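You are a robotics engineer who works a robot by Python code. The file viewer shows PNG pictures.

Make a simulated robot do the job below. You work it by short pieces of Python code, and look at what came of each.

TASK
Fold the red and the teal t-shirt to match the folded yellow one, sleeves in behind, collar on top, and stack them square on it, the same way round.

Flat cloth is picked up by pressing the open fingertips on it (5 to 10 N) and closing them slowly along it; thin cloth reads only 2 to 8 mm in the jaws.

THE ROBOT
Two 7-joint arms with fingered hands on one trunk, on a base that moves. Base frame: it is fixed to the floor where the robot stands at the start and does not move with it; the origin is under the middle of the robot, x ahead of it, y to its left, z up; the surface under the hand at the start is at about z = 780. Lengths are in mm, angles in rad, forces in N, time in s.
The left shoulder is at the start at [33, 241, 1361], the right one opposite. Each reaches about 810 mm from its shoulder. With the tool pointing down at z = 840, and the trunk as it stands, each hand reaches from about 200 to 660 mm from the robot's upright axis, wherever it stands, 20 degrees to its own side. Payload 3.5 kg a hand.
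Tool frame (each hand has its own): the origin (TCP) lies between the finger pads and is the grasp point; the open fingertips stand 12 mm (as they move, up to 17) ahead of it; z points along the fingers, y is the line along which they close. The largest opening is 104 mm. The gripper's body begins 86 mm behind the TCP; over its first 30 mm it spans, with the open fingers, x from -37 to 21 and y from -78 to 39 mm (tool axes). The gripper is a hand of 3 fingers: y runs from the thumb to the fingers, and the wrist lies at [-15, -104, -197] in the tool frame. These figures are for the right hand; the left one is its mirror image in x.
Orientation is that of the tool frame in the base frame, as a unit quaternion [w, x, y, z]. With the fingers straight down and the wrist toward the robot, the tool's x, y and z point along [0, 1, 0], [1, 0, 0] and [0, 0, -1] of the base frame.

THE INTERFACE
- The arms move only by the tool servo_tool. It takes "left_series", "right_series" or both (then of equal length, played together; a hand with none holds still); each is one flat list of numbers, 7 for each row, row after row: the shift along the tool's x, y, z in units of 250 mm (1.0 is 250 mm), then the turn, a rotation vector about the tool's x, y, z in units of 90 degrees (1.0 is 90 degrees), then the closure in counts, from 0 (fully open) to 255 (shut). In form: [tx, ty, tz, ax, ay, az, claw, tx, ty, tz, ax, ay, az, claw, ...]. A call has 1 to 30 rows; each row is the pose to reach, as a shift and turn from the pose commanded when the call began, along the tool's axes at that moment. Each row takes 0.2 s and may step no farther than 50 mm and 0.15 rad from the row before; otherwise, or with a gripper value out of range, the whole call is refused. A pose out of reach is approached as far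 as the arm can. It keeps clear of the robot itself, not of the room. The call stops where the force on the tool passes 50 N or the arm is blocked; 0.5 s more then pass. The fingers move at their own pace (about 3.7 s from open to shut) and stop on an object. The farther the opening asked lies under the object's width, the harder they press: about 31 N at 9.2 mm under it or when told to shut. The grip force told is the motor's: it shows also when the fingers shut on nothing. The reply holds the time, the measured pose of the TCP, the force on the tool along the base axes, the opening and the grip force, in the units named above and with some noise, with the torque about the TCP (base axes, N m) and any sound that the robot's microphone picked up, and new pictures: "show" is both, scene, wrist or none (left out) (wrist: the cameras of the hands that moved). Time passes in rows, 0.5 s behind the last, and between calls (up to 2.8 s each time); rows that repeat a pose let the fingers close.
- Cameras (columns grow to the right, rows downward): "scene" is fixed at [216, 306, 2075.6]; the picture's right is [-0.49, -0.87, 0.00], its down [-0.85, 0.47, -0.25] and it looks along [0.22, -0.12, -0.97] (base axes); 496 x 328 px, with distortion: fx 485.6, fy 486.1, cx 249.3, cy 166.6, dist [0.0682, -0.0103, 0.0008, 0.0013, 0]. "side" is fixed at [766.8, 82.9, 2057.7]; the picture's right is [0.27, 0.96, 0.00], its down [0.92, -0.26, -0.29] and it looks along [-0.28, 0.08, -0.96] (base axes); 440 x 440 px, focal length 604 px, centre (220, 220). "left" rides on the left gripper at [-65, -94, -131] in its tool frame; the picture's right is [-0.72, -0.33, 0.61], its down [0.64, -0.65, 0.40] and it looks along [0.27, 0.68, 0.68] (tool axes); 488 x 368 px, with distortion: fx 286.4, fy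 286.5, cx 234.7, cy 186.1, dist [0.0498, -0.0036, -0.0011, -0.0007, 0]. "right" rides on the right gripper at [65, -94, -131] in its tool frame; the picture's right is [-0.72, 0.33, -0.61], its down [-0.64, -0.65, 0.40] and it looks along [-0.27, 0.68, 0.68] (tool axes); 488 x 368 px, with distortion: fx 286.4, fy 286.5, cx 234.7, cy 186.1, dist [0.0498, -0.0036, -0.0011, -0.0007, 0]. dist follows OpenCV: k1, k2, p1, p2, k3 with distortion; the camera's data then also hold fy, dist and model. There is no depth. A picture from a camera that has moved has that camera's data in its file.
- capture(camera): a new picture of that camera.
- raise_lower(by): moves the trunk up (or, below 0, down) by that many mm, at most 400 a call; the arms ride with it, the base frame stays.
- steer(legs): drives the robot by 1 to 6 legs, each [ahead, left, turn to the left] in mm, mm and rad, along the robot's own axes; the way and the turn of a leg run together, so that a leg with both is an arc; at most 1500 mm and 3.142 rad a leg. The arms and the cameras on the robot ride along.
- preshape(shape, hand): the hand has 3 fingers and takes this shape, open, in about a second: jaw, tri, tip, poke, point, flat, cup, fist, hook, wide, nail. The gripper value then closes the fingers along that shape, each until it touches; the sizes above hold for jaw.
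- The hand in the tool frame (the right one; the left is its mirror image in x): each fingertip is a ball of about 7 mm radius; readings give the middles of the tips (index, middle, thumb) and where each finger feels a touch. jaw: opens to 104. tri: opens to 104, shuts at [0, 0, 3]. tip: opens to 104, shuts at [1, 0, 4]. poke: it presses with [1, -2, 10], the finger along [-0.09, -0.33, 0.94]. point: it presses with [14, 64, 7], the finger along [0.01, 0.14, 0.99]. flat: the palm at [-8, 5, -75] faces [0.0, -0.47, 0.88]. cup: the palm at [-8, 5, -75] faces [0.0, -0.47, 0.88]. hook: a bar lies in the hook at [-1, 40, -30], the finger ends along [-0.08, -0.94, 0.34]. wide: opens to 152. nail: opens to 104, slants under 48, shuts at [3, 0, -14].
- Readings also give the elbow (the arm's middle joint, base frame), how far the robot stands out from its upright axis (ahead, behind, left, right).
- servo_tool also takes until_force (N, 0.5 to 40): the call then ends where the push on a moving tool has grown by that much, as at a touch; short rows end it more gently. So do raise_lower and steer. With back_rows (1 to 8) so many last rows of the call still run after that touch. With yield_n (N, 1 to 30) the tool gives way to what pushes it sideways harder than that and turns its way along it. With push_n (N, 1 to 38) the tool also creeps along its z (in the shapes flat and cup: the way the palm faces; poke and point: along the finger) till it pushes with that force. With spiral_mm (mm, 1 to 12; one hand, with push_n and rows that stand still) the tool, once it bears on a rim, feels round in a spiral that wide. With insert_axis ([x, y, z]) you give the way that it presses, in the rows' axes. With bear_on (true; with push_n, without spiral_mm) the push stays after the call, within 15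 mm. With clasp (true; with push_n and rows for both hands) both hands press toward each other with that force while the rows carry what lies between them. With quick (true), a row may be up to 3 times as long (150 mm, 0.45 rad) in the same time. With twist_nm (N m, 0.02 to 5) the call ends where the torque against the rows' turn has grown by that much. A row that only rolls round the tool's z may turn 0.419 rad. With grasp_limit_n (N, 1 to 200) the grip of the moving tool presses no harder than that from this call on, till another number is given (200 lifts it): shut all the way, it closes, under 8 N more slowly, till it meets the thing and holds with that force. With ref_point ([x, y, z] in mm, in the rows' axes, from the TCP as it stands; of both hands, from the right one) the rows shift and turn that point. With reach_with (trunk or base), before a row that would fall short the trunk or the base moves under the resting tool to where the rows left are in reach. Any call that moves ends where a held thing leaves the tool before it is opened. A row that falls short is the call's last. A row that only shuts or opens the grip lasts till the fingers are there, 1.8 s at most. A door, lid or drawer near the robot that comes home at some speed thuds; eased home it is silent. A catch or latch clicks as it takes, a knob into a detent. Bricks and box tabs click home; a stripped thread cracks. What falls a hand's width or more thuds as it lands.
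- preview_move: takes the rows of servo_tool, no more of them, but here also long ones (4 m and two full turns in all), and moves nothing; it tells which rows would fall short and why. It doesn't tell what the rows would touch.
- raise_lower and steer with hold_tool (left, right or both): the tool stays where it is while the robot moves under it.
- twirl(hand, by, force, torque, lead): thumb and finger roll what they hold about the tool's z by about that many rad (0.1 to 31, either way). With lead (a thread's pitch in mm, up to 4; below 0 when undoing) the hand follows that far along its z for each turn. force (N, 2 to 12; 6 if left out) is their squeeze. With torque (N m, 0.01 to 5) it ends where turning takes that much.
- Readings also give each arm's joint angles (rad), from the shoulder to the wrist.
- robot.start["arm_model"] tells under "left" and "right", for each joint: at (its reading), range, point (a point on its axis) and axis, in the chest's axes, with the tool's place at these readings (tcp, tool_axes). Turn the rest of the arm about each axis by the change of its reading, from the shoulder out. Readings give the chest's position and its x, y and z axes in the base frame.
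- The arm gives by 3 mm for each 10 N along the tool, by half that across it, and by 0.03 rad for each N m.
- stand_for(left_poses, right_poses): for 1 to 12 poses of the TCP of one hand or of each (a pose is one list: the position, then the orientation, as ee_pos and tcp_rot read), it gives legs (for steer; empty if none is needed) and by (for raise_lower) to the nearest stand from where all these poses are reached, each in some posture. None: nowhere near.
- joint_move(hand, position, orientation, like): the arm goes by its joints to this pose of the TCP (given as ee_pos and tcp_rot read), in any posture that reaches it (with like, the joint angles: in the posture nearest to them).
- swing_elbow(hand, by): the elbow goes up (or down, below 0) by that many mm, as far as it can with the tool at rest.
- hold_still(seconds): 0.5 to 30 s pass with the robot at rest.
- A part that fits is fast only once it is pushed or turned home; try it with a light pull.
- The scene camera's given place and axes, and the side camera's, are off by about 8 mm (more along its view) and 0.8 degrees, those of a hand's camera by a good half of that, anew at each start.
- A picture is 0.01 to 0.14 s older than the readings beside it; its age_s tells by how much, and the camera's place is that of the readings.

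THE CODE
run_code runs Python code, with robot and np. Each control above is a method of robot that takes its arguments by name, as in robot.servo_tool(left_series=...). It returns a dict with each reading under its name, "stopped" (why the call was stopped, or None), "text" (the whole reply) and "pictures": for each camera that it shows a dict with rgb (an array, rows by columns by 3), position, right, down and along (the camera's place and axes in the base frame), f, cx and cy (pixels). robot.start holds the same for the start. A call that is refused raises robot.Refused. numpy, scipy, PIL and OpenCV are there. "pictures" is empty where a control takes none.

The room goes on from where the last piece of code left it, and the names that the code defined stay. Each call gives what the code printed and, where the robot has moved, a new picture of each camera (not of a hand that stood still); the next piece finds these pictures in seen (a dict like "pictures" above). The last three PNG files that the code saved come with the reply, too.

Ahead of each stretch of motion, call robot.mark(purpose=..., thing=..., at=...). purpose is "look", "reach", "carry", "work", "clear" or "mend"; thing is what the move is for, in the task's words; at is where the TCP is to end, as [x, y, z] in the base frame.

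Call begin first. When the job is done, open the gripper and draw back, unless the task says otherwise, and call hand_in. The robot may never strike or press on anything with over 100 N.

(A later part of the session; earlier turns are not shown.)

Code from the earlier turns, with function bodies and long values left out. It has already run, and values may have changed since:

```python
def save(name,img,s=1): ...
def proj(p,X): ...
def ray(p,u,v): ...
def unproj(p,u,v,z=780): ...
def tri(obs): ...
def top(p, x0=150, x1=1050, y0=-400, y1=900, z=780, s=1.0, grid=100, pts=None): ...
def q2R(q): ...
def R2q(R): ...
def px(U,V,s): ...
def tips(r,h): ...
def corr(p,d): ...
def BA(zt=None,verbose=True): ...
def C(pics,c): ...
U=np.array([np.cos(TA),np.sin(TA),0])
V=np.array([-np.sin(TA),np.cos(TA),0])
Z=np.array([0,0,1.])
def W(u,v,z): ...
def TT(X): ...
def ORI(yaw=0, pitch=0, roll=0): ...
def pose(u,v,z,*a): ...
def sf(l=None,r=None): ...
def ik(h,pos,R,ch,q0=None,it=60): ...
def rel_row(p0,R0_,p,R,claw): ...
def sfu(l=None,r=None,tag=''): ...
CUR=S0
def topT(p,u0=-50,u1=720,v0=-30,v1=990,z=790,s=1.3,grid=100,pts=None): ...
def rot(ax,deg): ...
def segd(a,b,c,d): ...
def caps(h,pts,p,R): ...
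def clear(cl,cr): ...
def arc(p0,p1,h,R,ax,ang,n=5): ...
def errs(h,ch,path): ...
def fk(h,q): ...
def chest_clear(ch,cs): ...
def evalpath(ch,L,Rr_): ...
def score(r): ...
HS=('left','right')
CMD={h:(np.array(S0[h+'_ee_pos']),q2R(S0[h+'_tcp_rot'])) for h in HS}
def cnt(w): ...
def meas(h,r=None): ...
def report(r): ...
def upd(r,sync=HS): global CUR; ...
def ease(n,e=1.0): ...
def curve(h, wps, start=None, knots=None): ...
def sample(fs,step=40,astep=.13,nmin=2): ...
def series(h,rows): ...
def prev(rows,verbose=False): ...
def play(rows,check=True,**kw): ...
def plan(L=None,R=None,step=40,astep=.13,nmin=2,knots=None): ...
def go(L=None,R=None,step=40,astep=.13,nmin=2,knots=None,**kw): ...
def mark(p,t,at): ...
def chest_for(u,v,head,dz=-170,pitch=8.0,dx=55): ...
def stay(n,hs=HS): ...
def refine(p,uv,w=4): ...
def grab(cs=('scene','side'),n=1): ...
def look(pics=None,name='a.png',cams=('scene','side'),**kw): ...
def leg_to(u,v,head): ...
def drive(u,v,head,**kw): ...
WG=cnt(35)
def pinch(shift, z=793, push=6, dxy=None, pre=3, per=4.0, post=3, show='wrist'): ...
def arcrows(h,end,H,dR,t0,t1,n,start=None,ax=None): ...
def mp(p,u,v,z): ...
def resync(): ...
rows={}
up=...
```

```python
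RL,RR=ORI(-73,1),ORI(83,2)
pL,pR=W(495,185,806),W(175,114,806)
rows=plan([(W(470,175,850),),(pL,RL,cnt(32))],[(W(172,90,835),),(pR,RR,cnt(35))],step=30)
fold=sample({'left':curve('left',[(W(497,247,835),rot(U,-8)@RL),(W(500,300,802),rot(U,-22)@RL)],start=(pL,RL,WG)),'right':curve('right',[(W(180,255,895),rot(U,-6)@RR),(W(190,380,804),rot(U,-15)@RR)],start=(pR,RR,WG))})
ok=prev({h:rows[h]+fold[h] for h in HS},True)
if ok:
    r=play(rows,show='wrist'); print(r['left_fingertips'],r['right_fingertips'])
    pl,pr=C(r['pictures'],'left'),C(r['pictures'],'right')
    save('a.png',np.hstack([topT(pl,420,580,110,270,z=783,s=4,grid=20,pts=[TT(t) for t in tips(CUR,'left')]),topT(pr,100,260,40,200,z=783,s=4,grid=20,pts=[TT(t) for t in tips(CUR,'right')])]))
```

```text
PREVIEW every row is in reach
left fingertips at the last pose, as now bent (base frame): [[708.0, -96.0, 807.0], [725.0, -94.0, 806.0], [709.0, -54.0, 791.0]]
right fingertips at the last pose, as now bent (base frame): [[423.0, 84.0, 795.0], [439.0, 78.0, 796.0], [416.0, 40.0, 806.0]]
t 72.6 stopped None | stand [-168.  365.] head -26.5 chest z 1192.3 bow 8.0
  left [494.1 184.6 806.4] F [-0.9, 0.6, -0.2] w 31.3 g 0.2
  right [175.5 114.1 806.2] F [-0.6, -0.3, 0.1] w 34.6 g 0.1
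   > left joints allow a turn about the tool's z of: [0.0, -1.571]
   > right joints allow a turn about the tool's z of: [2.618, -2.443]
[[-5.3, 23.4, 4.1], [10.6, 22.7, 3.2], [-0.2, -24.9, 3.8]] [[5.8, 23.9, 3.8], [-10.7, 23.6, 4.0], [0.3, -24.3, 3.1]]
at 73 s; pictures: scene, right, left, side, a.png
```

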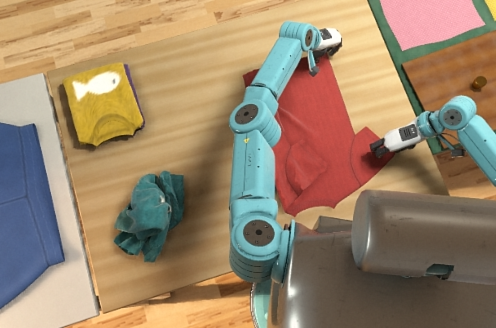

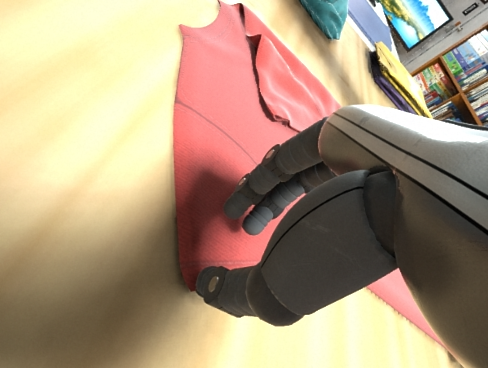

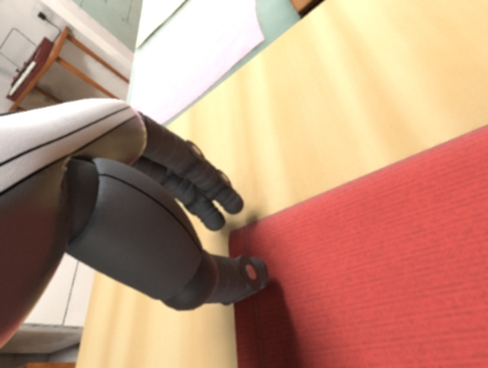

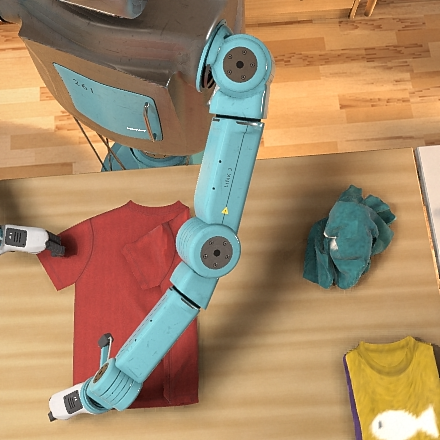

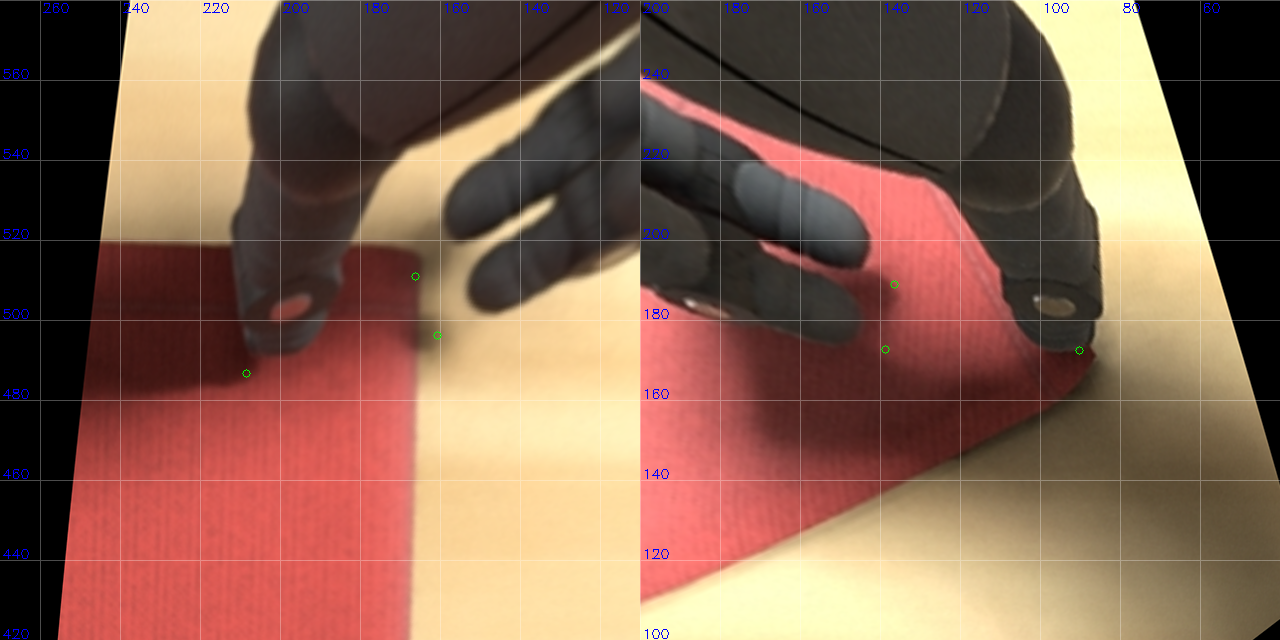

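```python
resync()
r=pinch({'left':-15,'right':17},dxy={'left':1*V},post=2)
print(r['left_fingertips'],r['right_fingertips'])
save('b.png',np.hstack([r['pictures']['left']['rgb'][120:340,120:340],r['pictures']['right']['rgb'][120:340,130:350]]),4)
_=look(u0=30,u1=570,v0=40,v1=500,s=2,grid=50)
```

```text
t 73.5 stopped None | stand [-168.  365.] head -26.5 chest z 1192.4 bow 7.9
  left [494.9 186.1 793.8] F [-1.2, -0.3, 3.3] w 31.7 g 0.1
  right [174.6 114.5 793.7] F [0.0, -0.3, 1.9] w 34.9 g 0.1
   > left joints allow a turn about the tool's z of: [0.0, 0.0]
   > right joints allow a turn about the tool's z of: [2.618, -2.443]
t 76.9 stopped None | stand [-168.  365.] head -26.5 chest z 1192.4 bow 7.9
  left [490.1 198.2 791.8] F [-1.7, 0.0, 7.2] w 5.0 g 31.1
  right [177.  130.7 792.4] F [-1.0, -2.1, 6.8] w 4.7 g 30.8
   > left_mean force: [-1.19, -0.82, 6.85]
   > left_touch: [[-9.1, 10.0, 12.3], -, -]
   > right_mean force: [-1.29, -2.2, 6.85]
   > left joints allow a turn about the tool's z of: [0.0, -1.745]
   > right joints allow a turn about the tool's z of: [2.443, -2.443]
[[-4.2, 9.8, 4.4], [11.7, 6.4, 1.3], [-0.8, -2.9, -0.1]] [[5.4, 8.9, 3.2], [-11.8, 5.7, 1.6], [0.8, -2.9, 0.0]]
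at 77 s; pictures: scene, right, left, side, b.png, a.png
```

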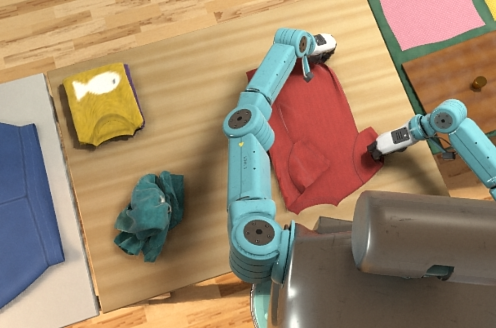

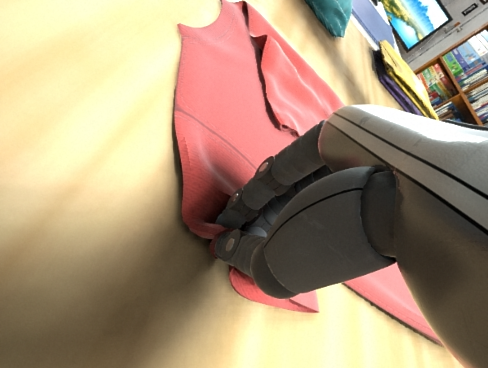

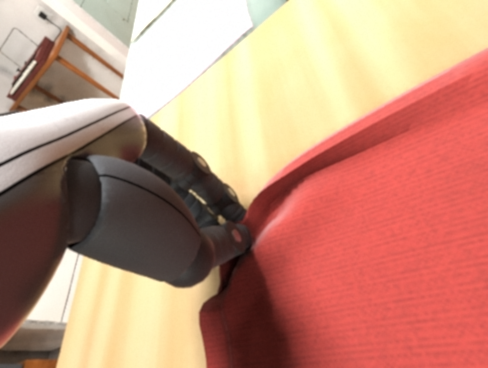

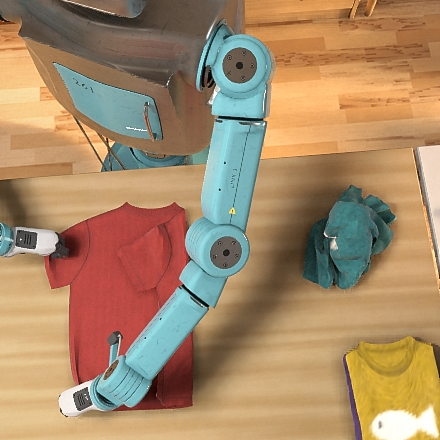

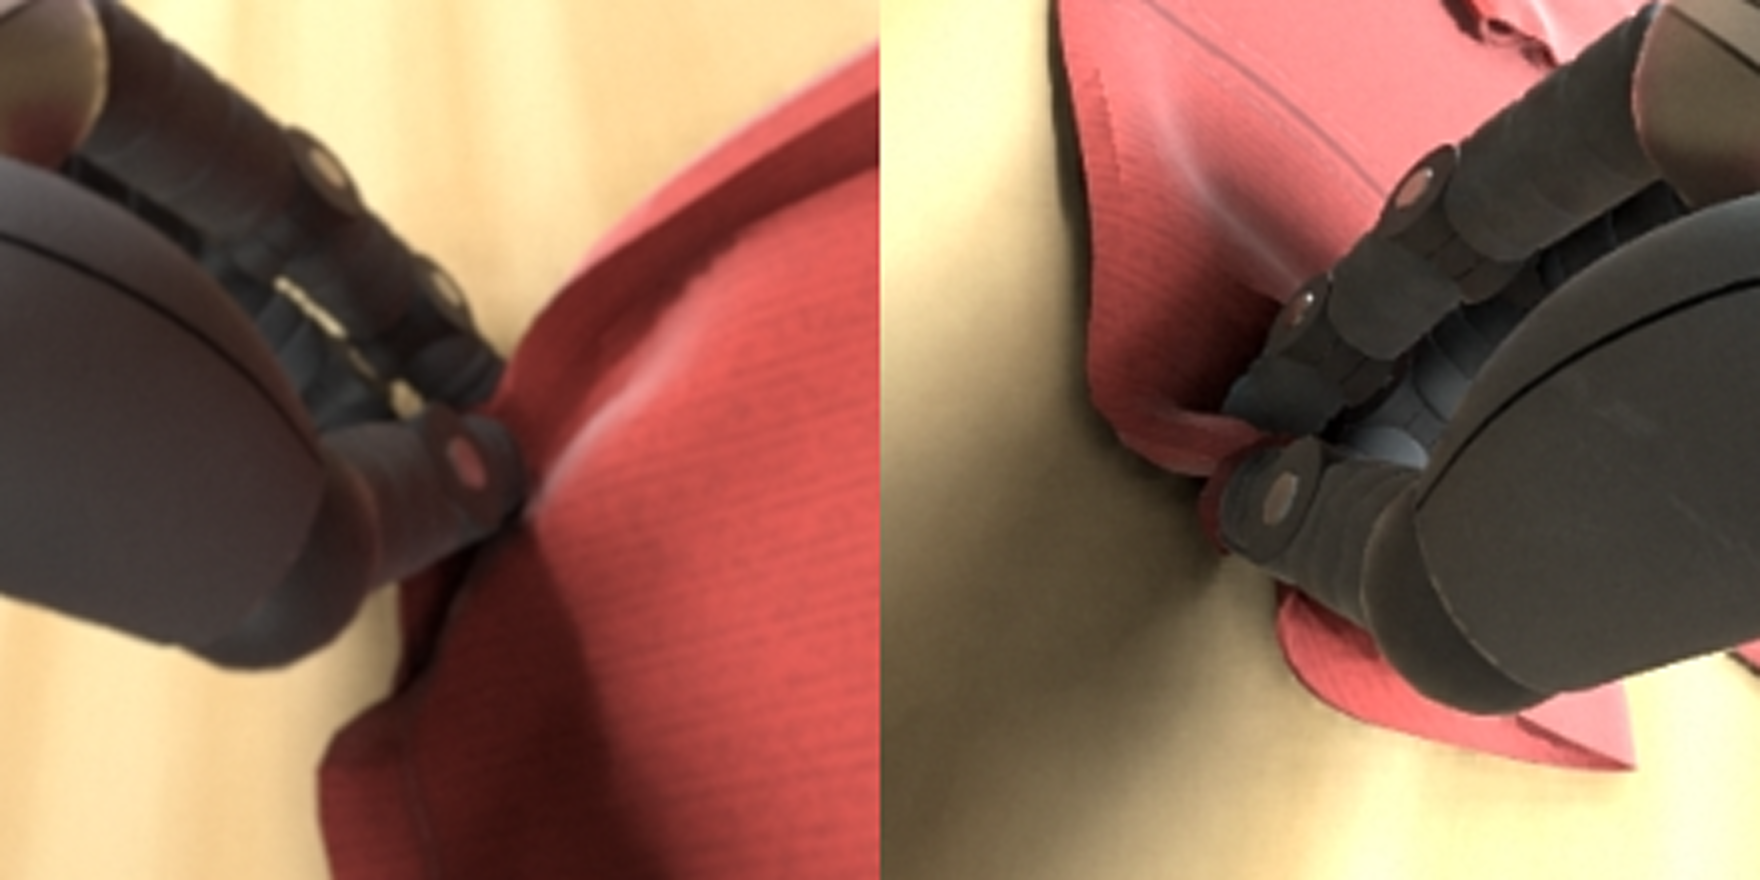

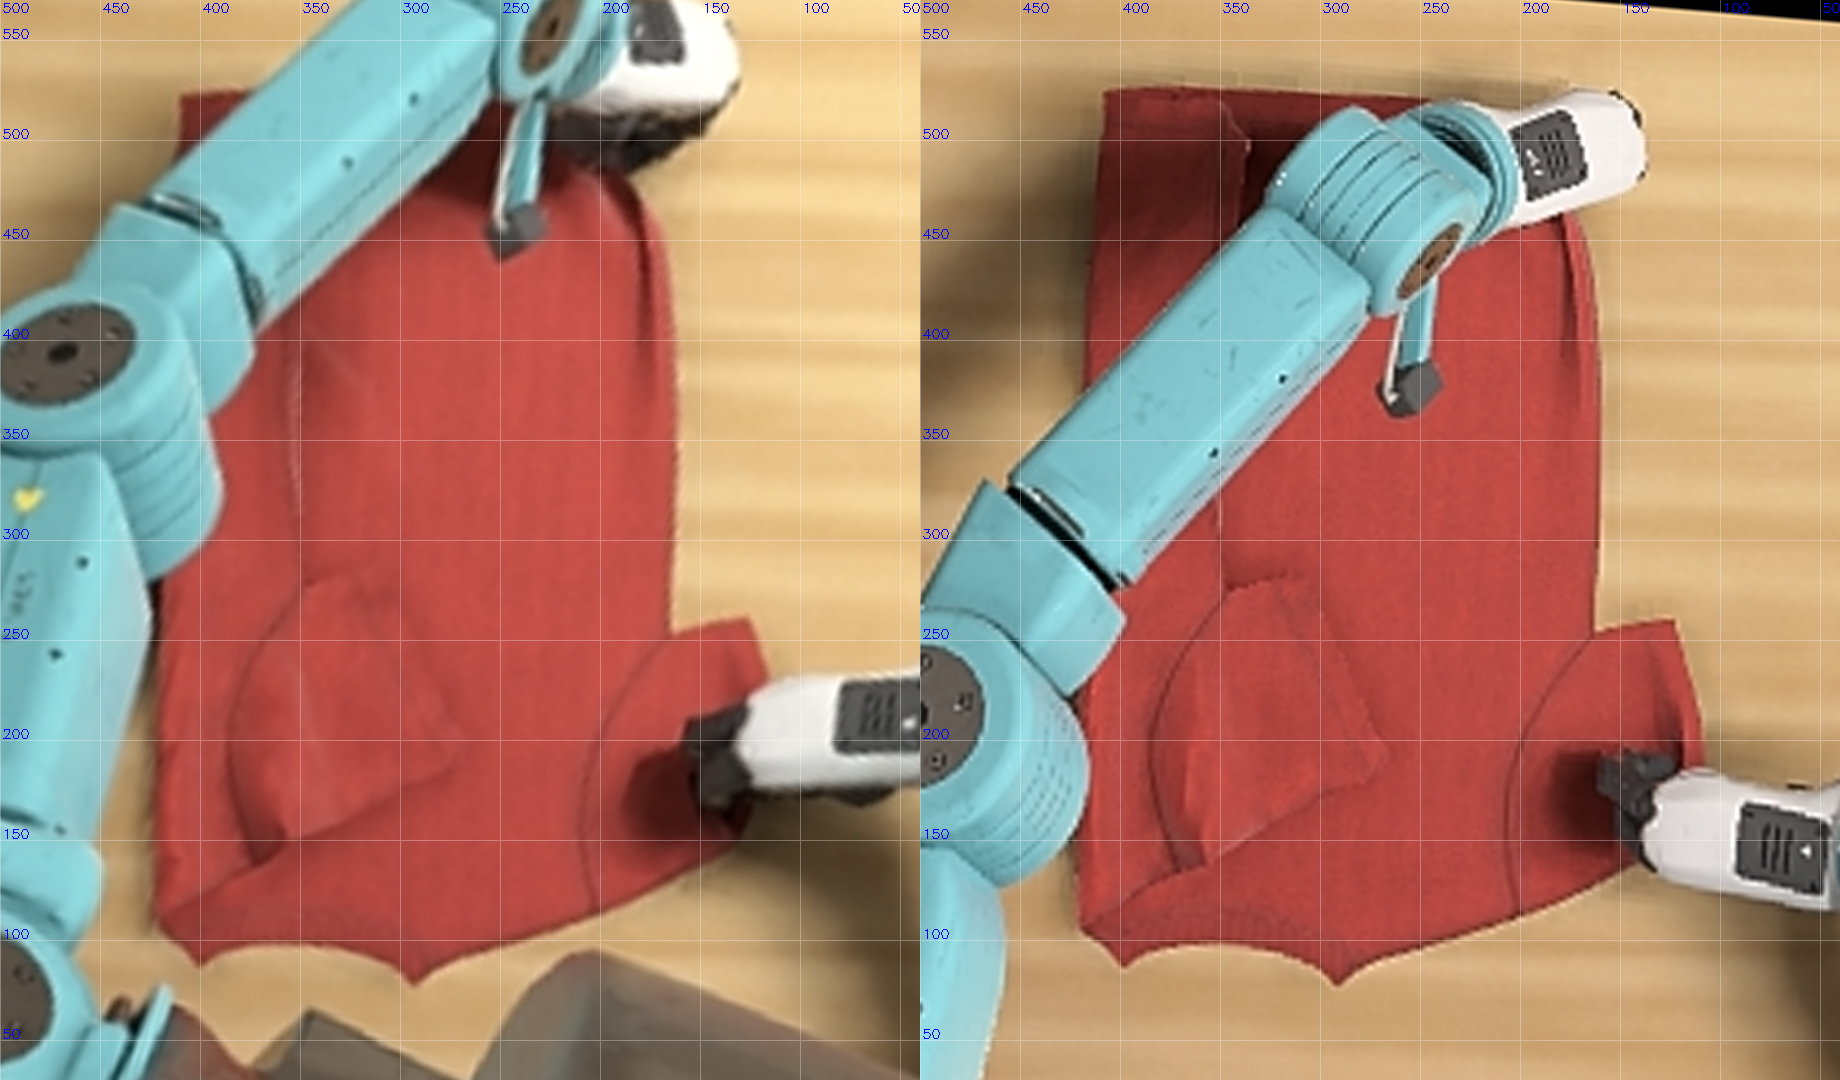

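```python
RL,RR=CMD['left'][1],CMD['right'][1]
mark('work','red t-shirt',W(183,345,808))
r=go([(W(491,210,812),rot(U,-8)@RL),(W(493,232,822),rot(U,-22)@RL),(W(494,250,813),rot(U,-36)@RL),(W(495,266,803),rot(U,-48)@RL)],
     [(W(178,175,858),),(W(180,240,890),rot(U,-5)@RR),(W(182,295,848),rot(U,-10)@RR),(W(183,345,808),rot(U,-15)@RR)],step=22,knots=[0,.26,.52,.76,1],show='wrist')
_=look(u0=30,u1=570,v0=100,v1=500,s=2,grid=50)
```

```text
t 80.7 stopped None | stand [-168.  365.] head -26.5 chest z 1193.0 bow 7.9
  left [493.5 267.6 802.2] F [-1.6, -0.6, -0.7] w 3.6 g 31.4
  right [182.8 344.8 807.6] F [0.2, 0.2, -0.1] w 1.1 g 31.1
   > left joints allow a turn about the tool's z of: [0.0, 0.0]
   > right joints allow a turn about the tool's z of: [1.396, -0.873]
at 81 s; pictures: scene, right, left, side, a.png
```

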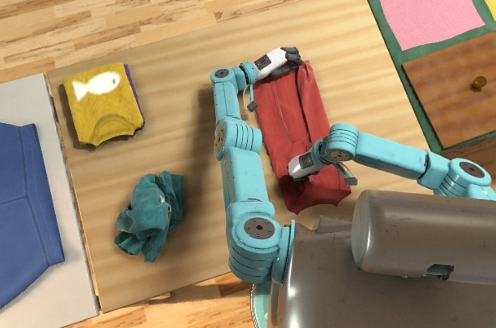

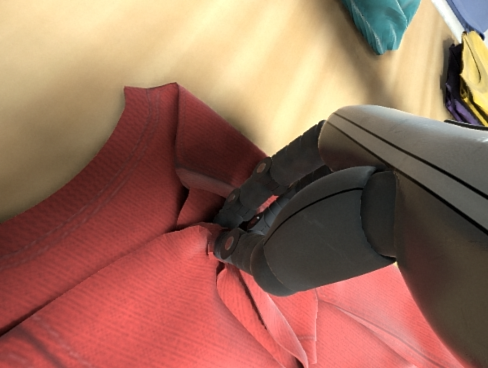

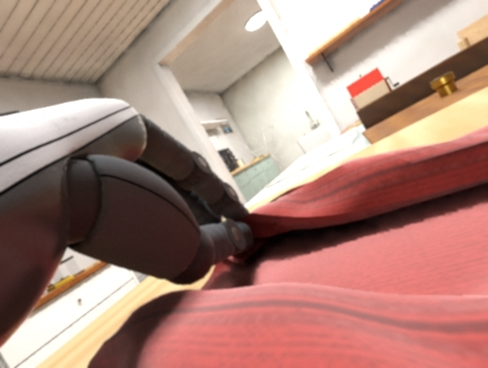

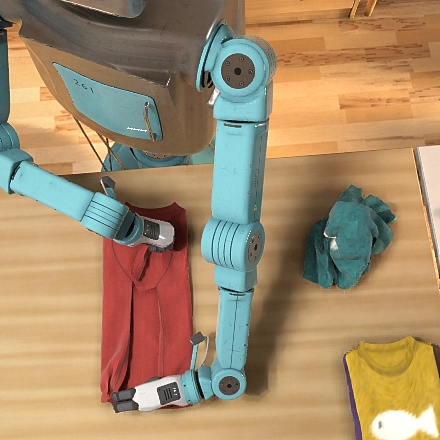

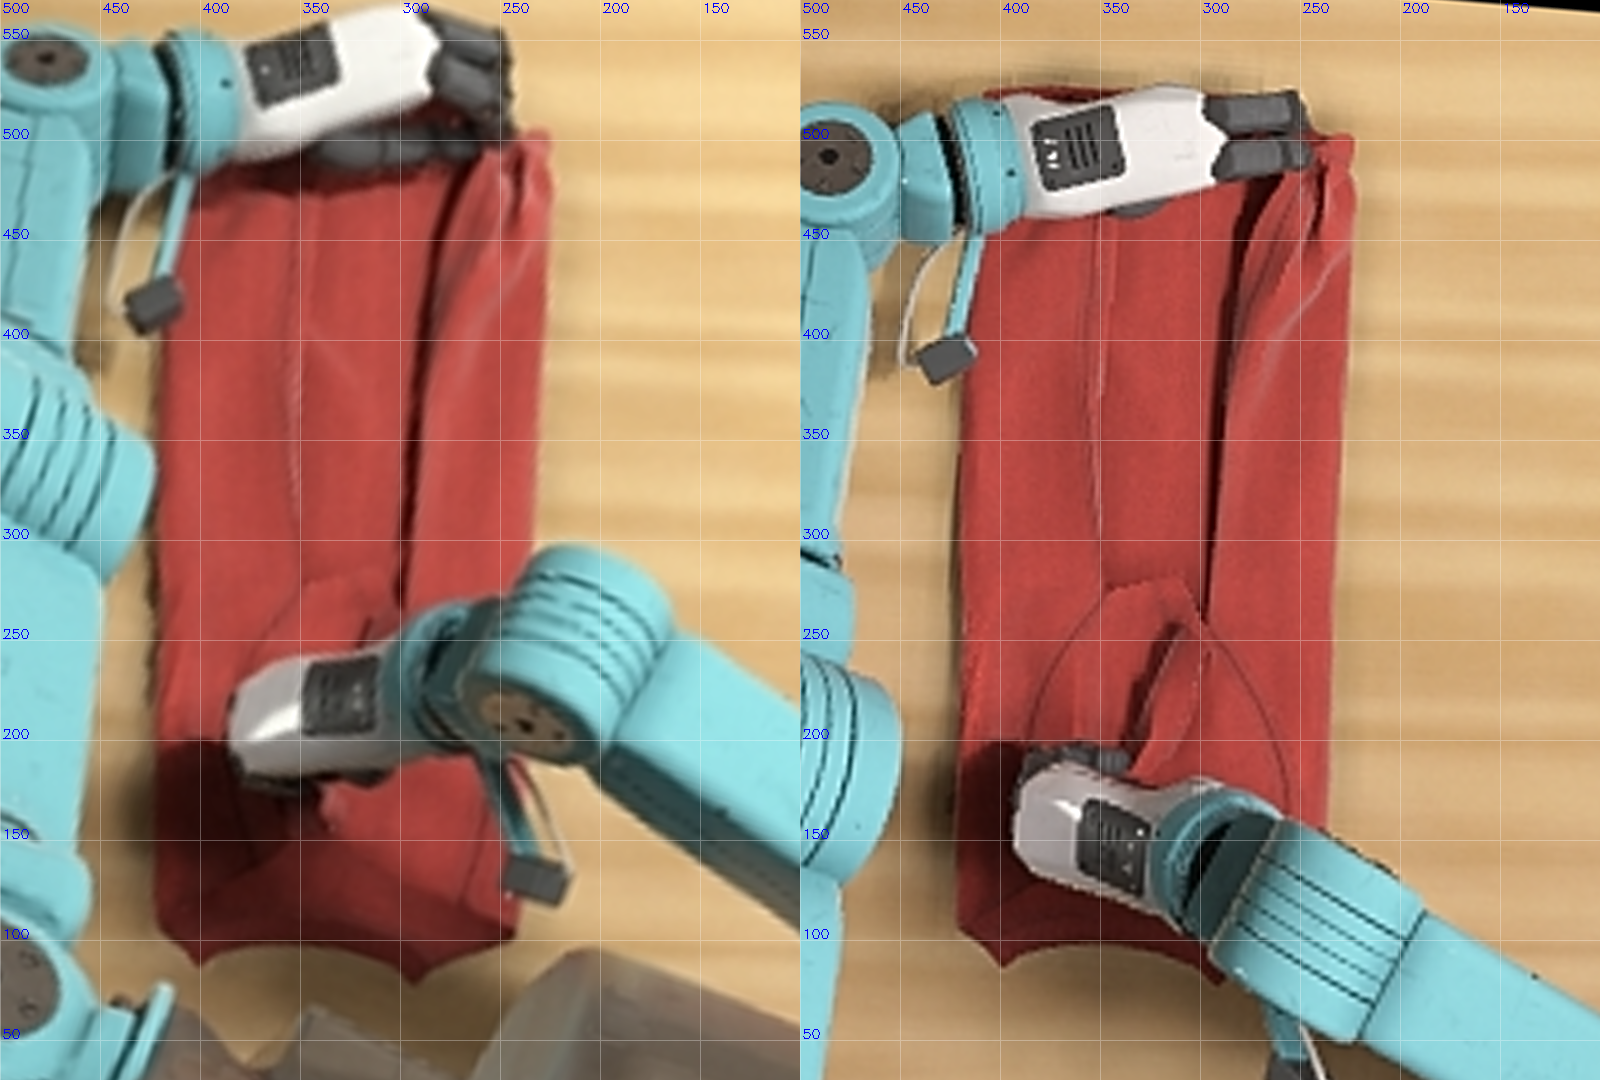

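```python
resync()
mark('work','red t-shirt',W(184,364,808))
r=go([(W(496,294,803),)],[(W(184,364,808),)],step=7,show='wrist')
_=look(u0=30,u1=570,v0=100,v1=500,s=2,grid=50)
```

```text
t 82.5 stopped None | stand [-168.  365.] head -26.5 chest z 1192.3 bow 8.0
  left [496.5 294.2 803.6] F [-1.7, -1.0, -0.9] w 3.6 g 30.8
  right [184.2 364.  807.5] F [0.4, 0.2, -0.3] w 1.1 g 31.2
   > left joints allow a turn about the tool's z of: [0.0, -0.698]
   > right joints allow a turn about the tool's z of: [1.571, -0.698]
at 83 s; pictures: scene, right, left, side, a.png
```

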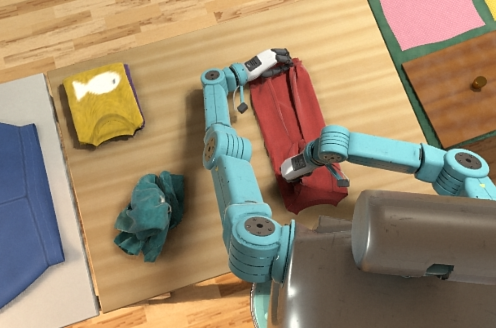

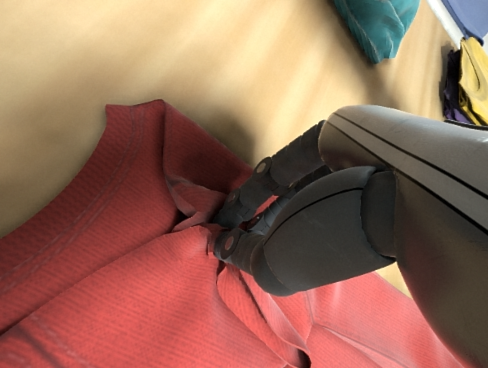

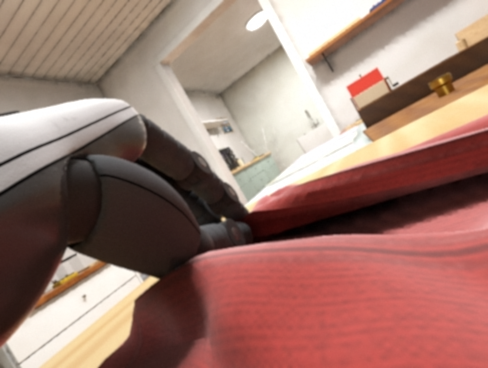

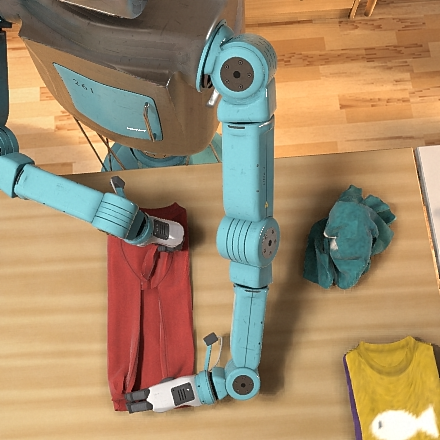

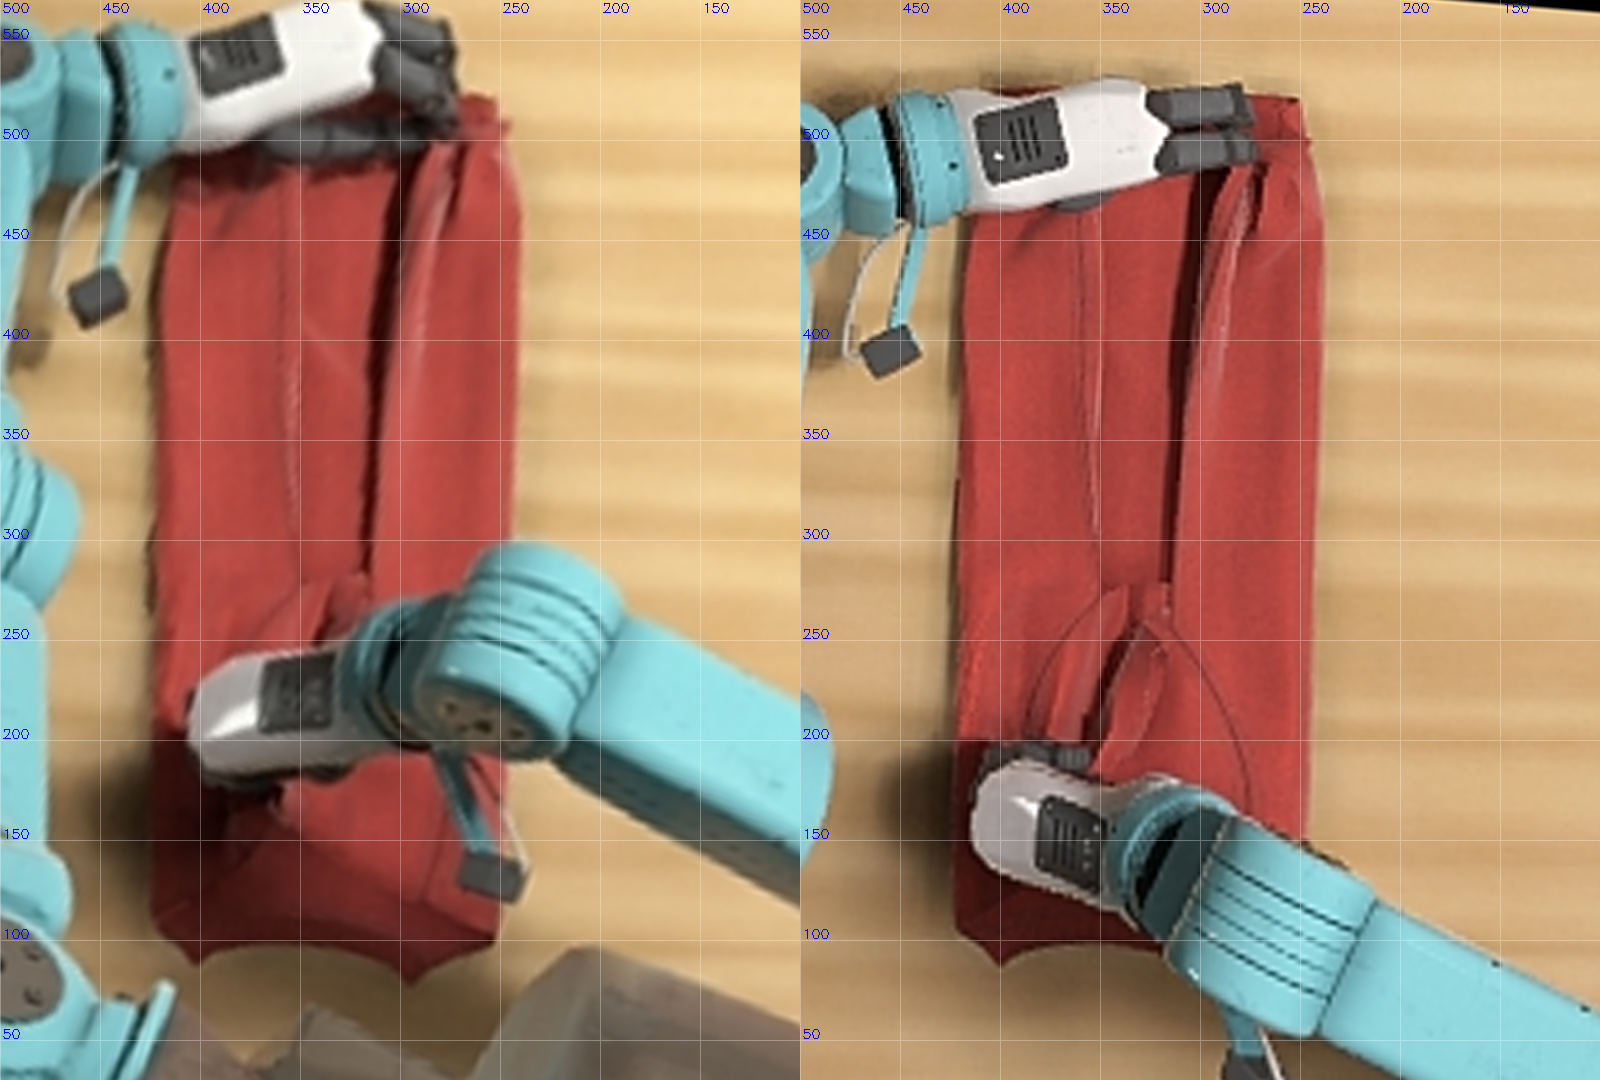

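```python
resync()
mark('clear','red t-shirt',W(200,380,880))
rows={}
p,R=CMD['left']; rows['left']=[(p+(24*V)*max(0,i-1)/5+Z*1.0*(i+1),rot(U,3.5*(i+1))@R,255-(255-cnt(32))*(i+1)/7) for i in range(7)]
p,R=CMD['right']; rows['right']=[(p+(30*V)*max(0,i-1)/5,R,255-(255-cnt(32))*(i+1)/7) for i in range(7)]
up=sample({'left':curve('left',[(W(496,332,835),),(W(440,390,890),ORI(-60,2))],start=rows['left'][-1]),
 'right':curve('right',[(W(186,400,835),),(W(200,330,890),ORI(83,2))],start=rows['right'][-1])},step=30)
r=play({h:rows[h]+up[h] for h in HS})
_=look(u0=30,u1=570,v0=100,v1=500,s=2,grid=50)
```

```text
t 85.8 stopped None | stand [-168.  365.] head -26.5 chest z 1191.7 bow 8.0
  left [439.5 388.4 890.7] F [-0.3, -0.6, -0.6] w 29.5 g 0.1
  right [199.9 329.6 890.1] F [-0.1, 0.1, -0.3] w 29.2 g 0.0
   > left joints allow a turn about the tool's z of: [2.793, -2.967]
   > right joints allow a turn about the tool's z of: [1.92, -1.222]
at 86 s; pictures: scene, right, left, side, a.png
```

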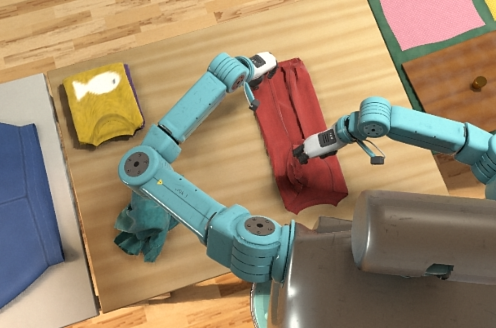

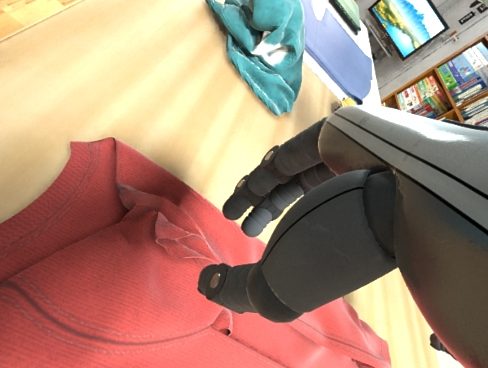

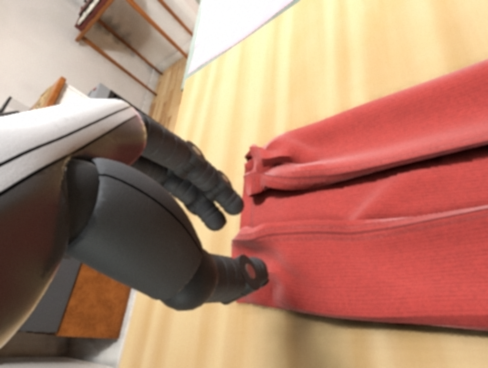

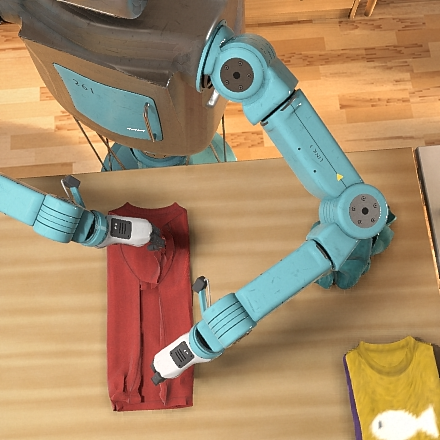

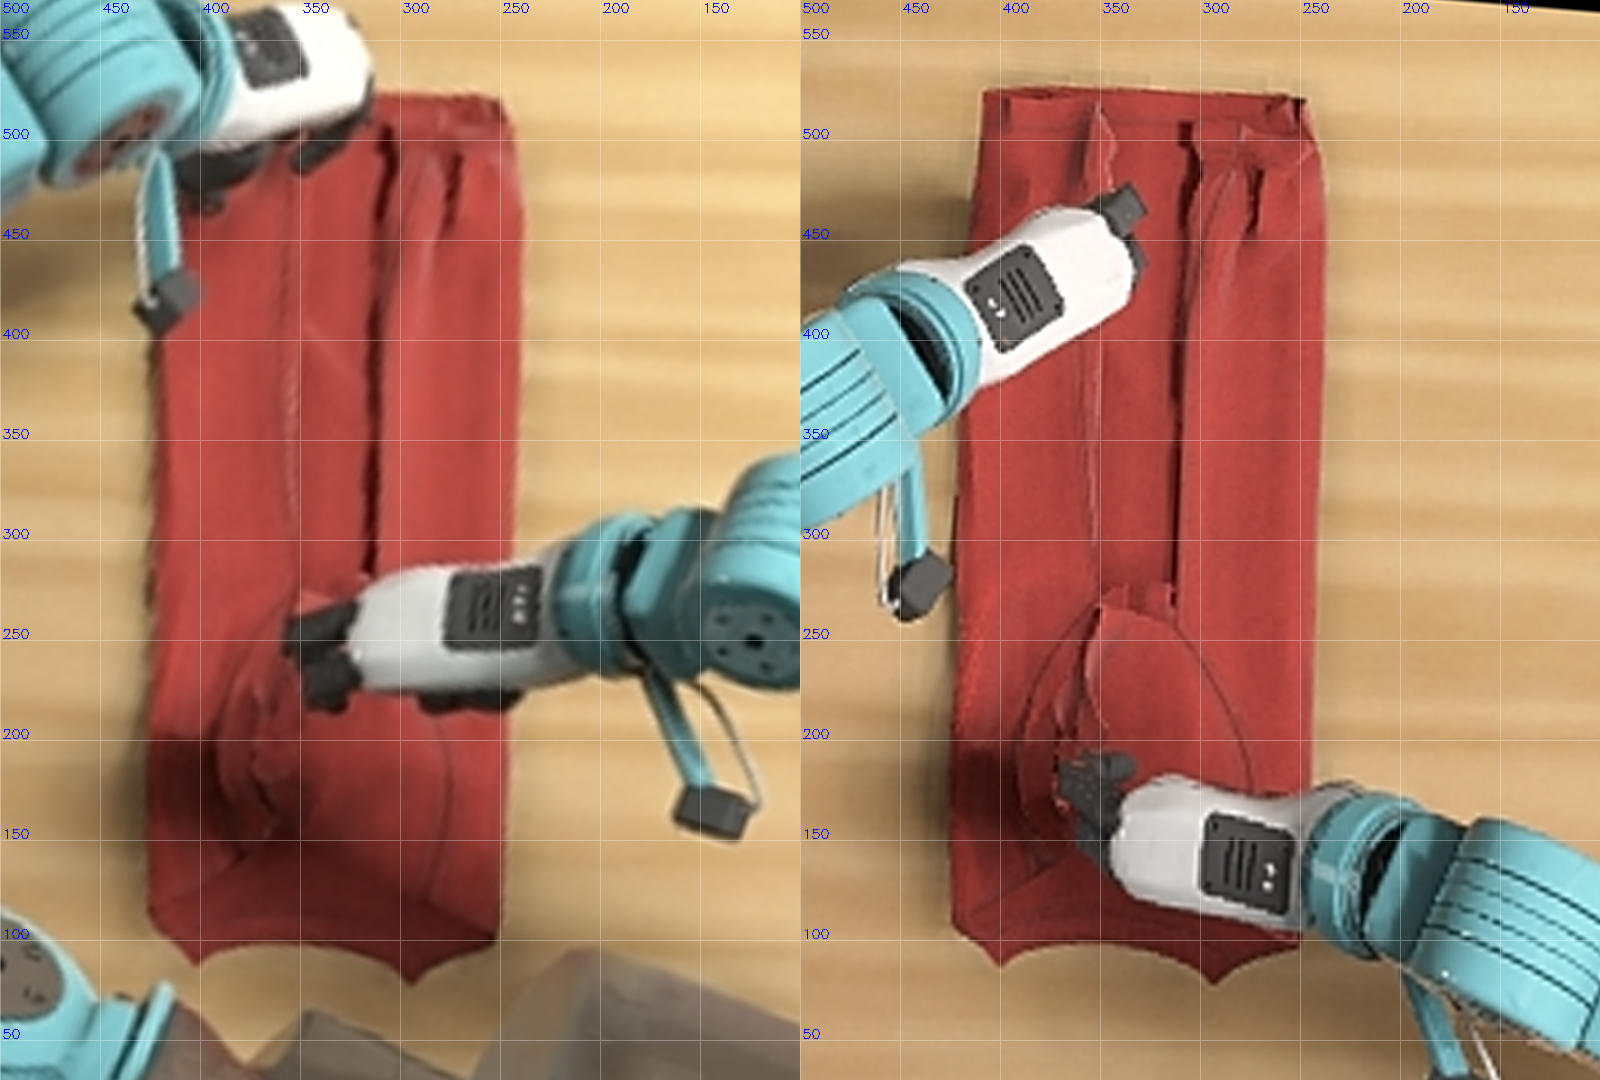

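```python
def HP(u,vc,z,half,yaw,p0,th=0,ang=0):
    # symmetric pair of hand poses
    Rz=rot(Z,ang); c=W(u,vc,z)
    return {'left':(c+Rz@V*half,Rz@rot(V,th)@ORI(-yaw,p0)),'right':(c-Rz@V*half,Rz@rot(V,th)@ORI(yaw,p0))}
def ev(ch,hp): return evalpath(ch,[a['left'] for a in hp],[a['right'] for a in hp])
for us in(-300,-350,-400,-450):
  for yaw,p0 in((25,60),(35,60),(45,60),(35,75),(35,45)):
    ch=chest_for(us,337,0)
    print(us,yaw,p0,'clamp',ev(ch,[HP(100,337,830,68,yaw,20),HP(0,337,830,68,yaw,40),HP(-50,337,780,68,yaw,p0),HP(-12,337,790,68,yaw,p0)]),'apex',ev(ch,[HP(-12,337,790,68,yaw,p0),HP(80,337,890,68,yaw,p0,25),HP(178,337,980,68,yaw,p0,50)]))
for us in(-260,-230,-200):
  for yaw in(25,35):
    for th in(80,95):
        ch=chest_for(us,337,0); print(us,yaw,th,ev(ch,[HP(178,337,980,68,yaw,60,50),HP(280,337,890,68,yaw,60,70),HP(375,337,808,68,yaw,60,th)]))
```

```text
-300 25 60 clamp (0, 89, -59, 406, np.float64(0.2)) apex (0, 93, -13, 396, np.float64(0.07))
-300 35 60 clamp (0, 90, -34, 402, np.float64(0.19)) apex (0, 96, -4, 394, np.float64(0.12))
-300 45 60 clamp (0, 91, -24, 402, np.float64(0.21)) apex (0, 98, 20, 396, np.float64(0.21))
-300 35 75 clamp (0, 90, -34, 460, np.float64(0.19)) apex (0, 97, -20, 452, np.float64(0.18))
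-300 35 45 clamp (0, 90, -34, 345, np.float64(0.19)) apex (0, 94, -11, 351, np.float64(0.06))
-350 25 60 clamp (0, 89, -36, 407, np.float64(0.25)) apex (0, 93, 24, 402, np.float64(0.19))
-350 35 60 clamp (0, 90, -5, 405, np.float64(0.25)) apex (0, 96, 1, 402, np.float64(0.24))
-350 45 60 clamp (0, 91, 5, 408, np.float64(0.29)) apex (0, 98, 59, 408, np.float64(0.34))
-350 35 75 clamp (0, 90, -5, 463, np.float64(0.25)) apex (0, 97, -57, 460, np.float64(0.08))
-350 35 45 clamp (0, 90, -5, 350, np.float64(0.25)) apex (0, 94, 11, 400, np.float64(0.21))
-400 25 60 clamp (0, 89, -54, 413, np.float64(0.14)) apex (0, 93, -48, 413, np.float64(0.15))
-400 35 60 clamp (0, 90, 34, 416, np.float64(0.35)) apex (0, 96, 11, 416, np.float64(0.35))
-400 45 60 clamp (0, 91, 48, 424, np.float64(0.39)) apex (0, 98, 70, 424, np.float64(0.5))
-400 35 75 clamp (0, 90, 34, 472, np.float64(0.35)) apex (0, 97, -14, 472, np.float64(0.25))
-400 35 45 clamp (0, 90, 23, 370, np.float64(0.35)) apex (0, 94, 34, 450, np.float64(0.38))
-450 25 60 clamp (0, 89, -31, 430, np.float64(0.21)) apex (0, 93, -39, 442, np.float64(0.17))
-450 35 60 clamp (0, 90, 53, 435, np.float64(0.46)) apex (0, 96, 29, 454, np.float64(0.43))
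-450 45 60 clamp (0, 91, 94, 446, np.float64(0.52)) apex (0, 98, 83, 474, np.float64(0.68))
-450 35 75 clamp (0, 90, 53, 490, np.float64(0.46)) apex (0, 97, -10, 490, np.float64(0.26))
-450 35 45 clamp (0, 90, 41, 411, np.float64(0.46)) apex (0, 94, 60, 499, np.float64(0.57))
-260 25 80 (0, 93, 64, 569, np.float64(0.09))
-260 25 95 (29, 0, 0, 0, 0)
-260 35 80 (0, 96, 83, 577, np.float64(0.13))
-260 35 95 (28, 0, 0, 0, 0)
-230 25 80 (9, 0, 0, 0, 0)
-230 25 95 (9, 0, 0, 0, 0)
-230 35 80 (0, 96, 53, 549, np.float64(0.02))
-230 35 95 (6, 0, 0, 0, 0)
-200 25 80 (31, 0, 0, 0, 0)
-200 25 95 (31, 0, 0, 0, 0)
-200 35 80 (22, 0, 0, 0, 0)
-200 35 95 (22, 0, 0, 0, 0)
at 86 s; pictures: none, as the robot has not moved
```

```python
mark('reach','red t-shirt',W(200,397,800))
r=drive(-405,337,0)
hp=HP(205,337,806,60,40,2); hq=HP(195,337,850,70,40,2)
r=go([hq['left'],hp['left']],[hq['right'],hp['right']],show='wrist')
_=look(u0=-80,u1=560,v0=150,v1=520,s=1.6,grid=50)
```

```text
t 87.9 stopped None | stand [-404.  337.] head -0.4 chest z 1191.8 bow 8.0
  left [131.  627.1 891.2] F [-0.2, -0.6, -1.0] w 29.5 g 0.0
  right [-57.6 468.2 890.3] F [-0.5, -0.2, -0.4] w 29.2 g 0.1
t 91.8 stopped None | stand [-404.  337.] head -0.3 chest z 1191.6 bow 8.0
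  left [205.1 397.4 805.2] F [-0.4, -0.1, 0.7] w 29.5 g 0.0
  right [204.6 276.6 805.4] F [-0.5, 0.2, -0.1] w 29.2 g 0.0
   > left joints allow a turn about the tool's z of: [0.873, -1.92]
   > right joints allow a turn about the tool's z of: [1.745, -0.698]
at 92 s; pictures: scene, right, left, side, a.png
```

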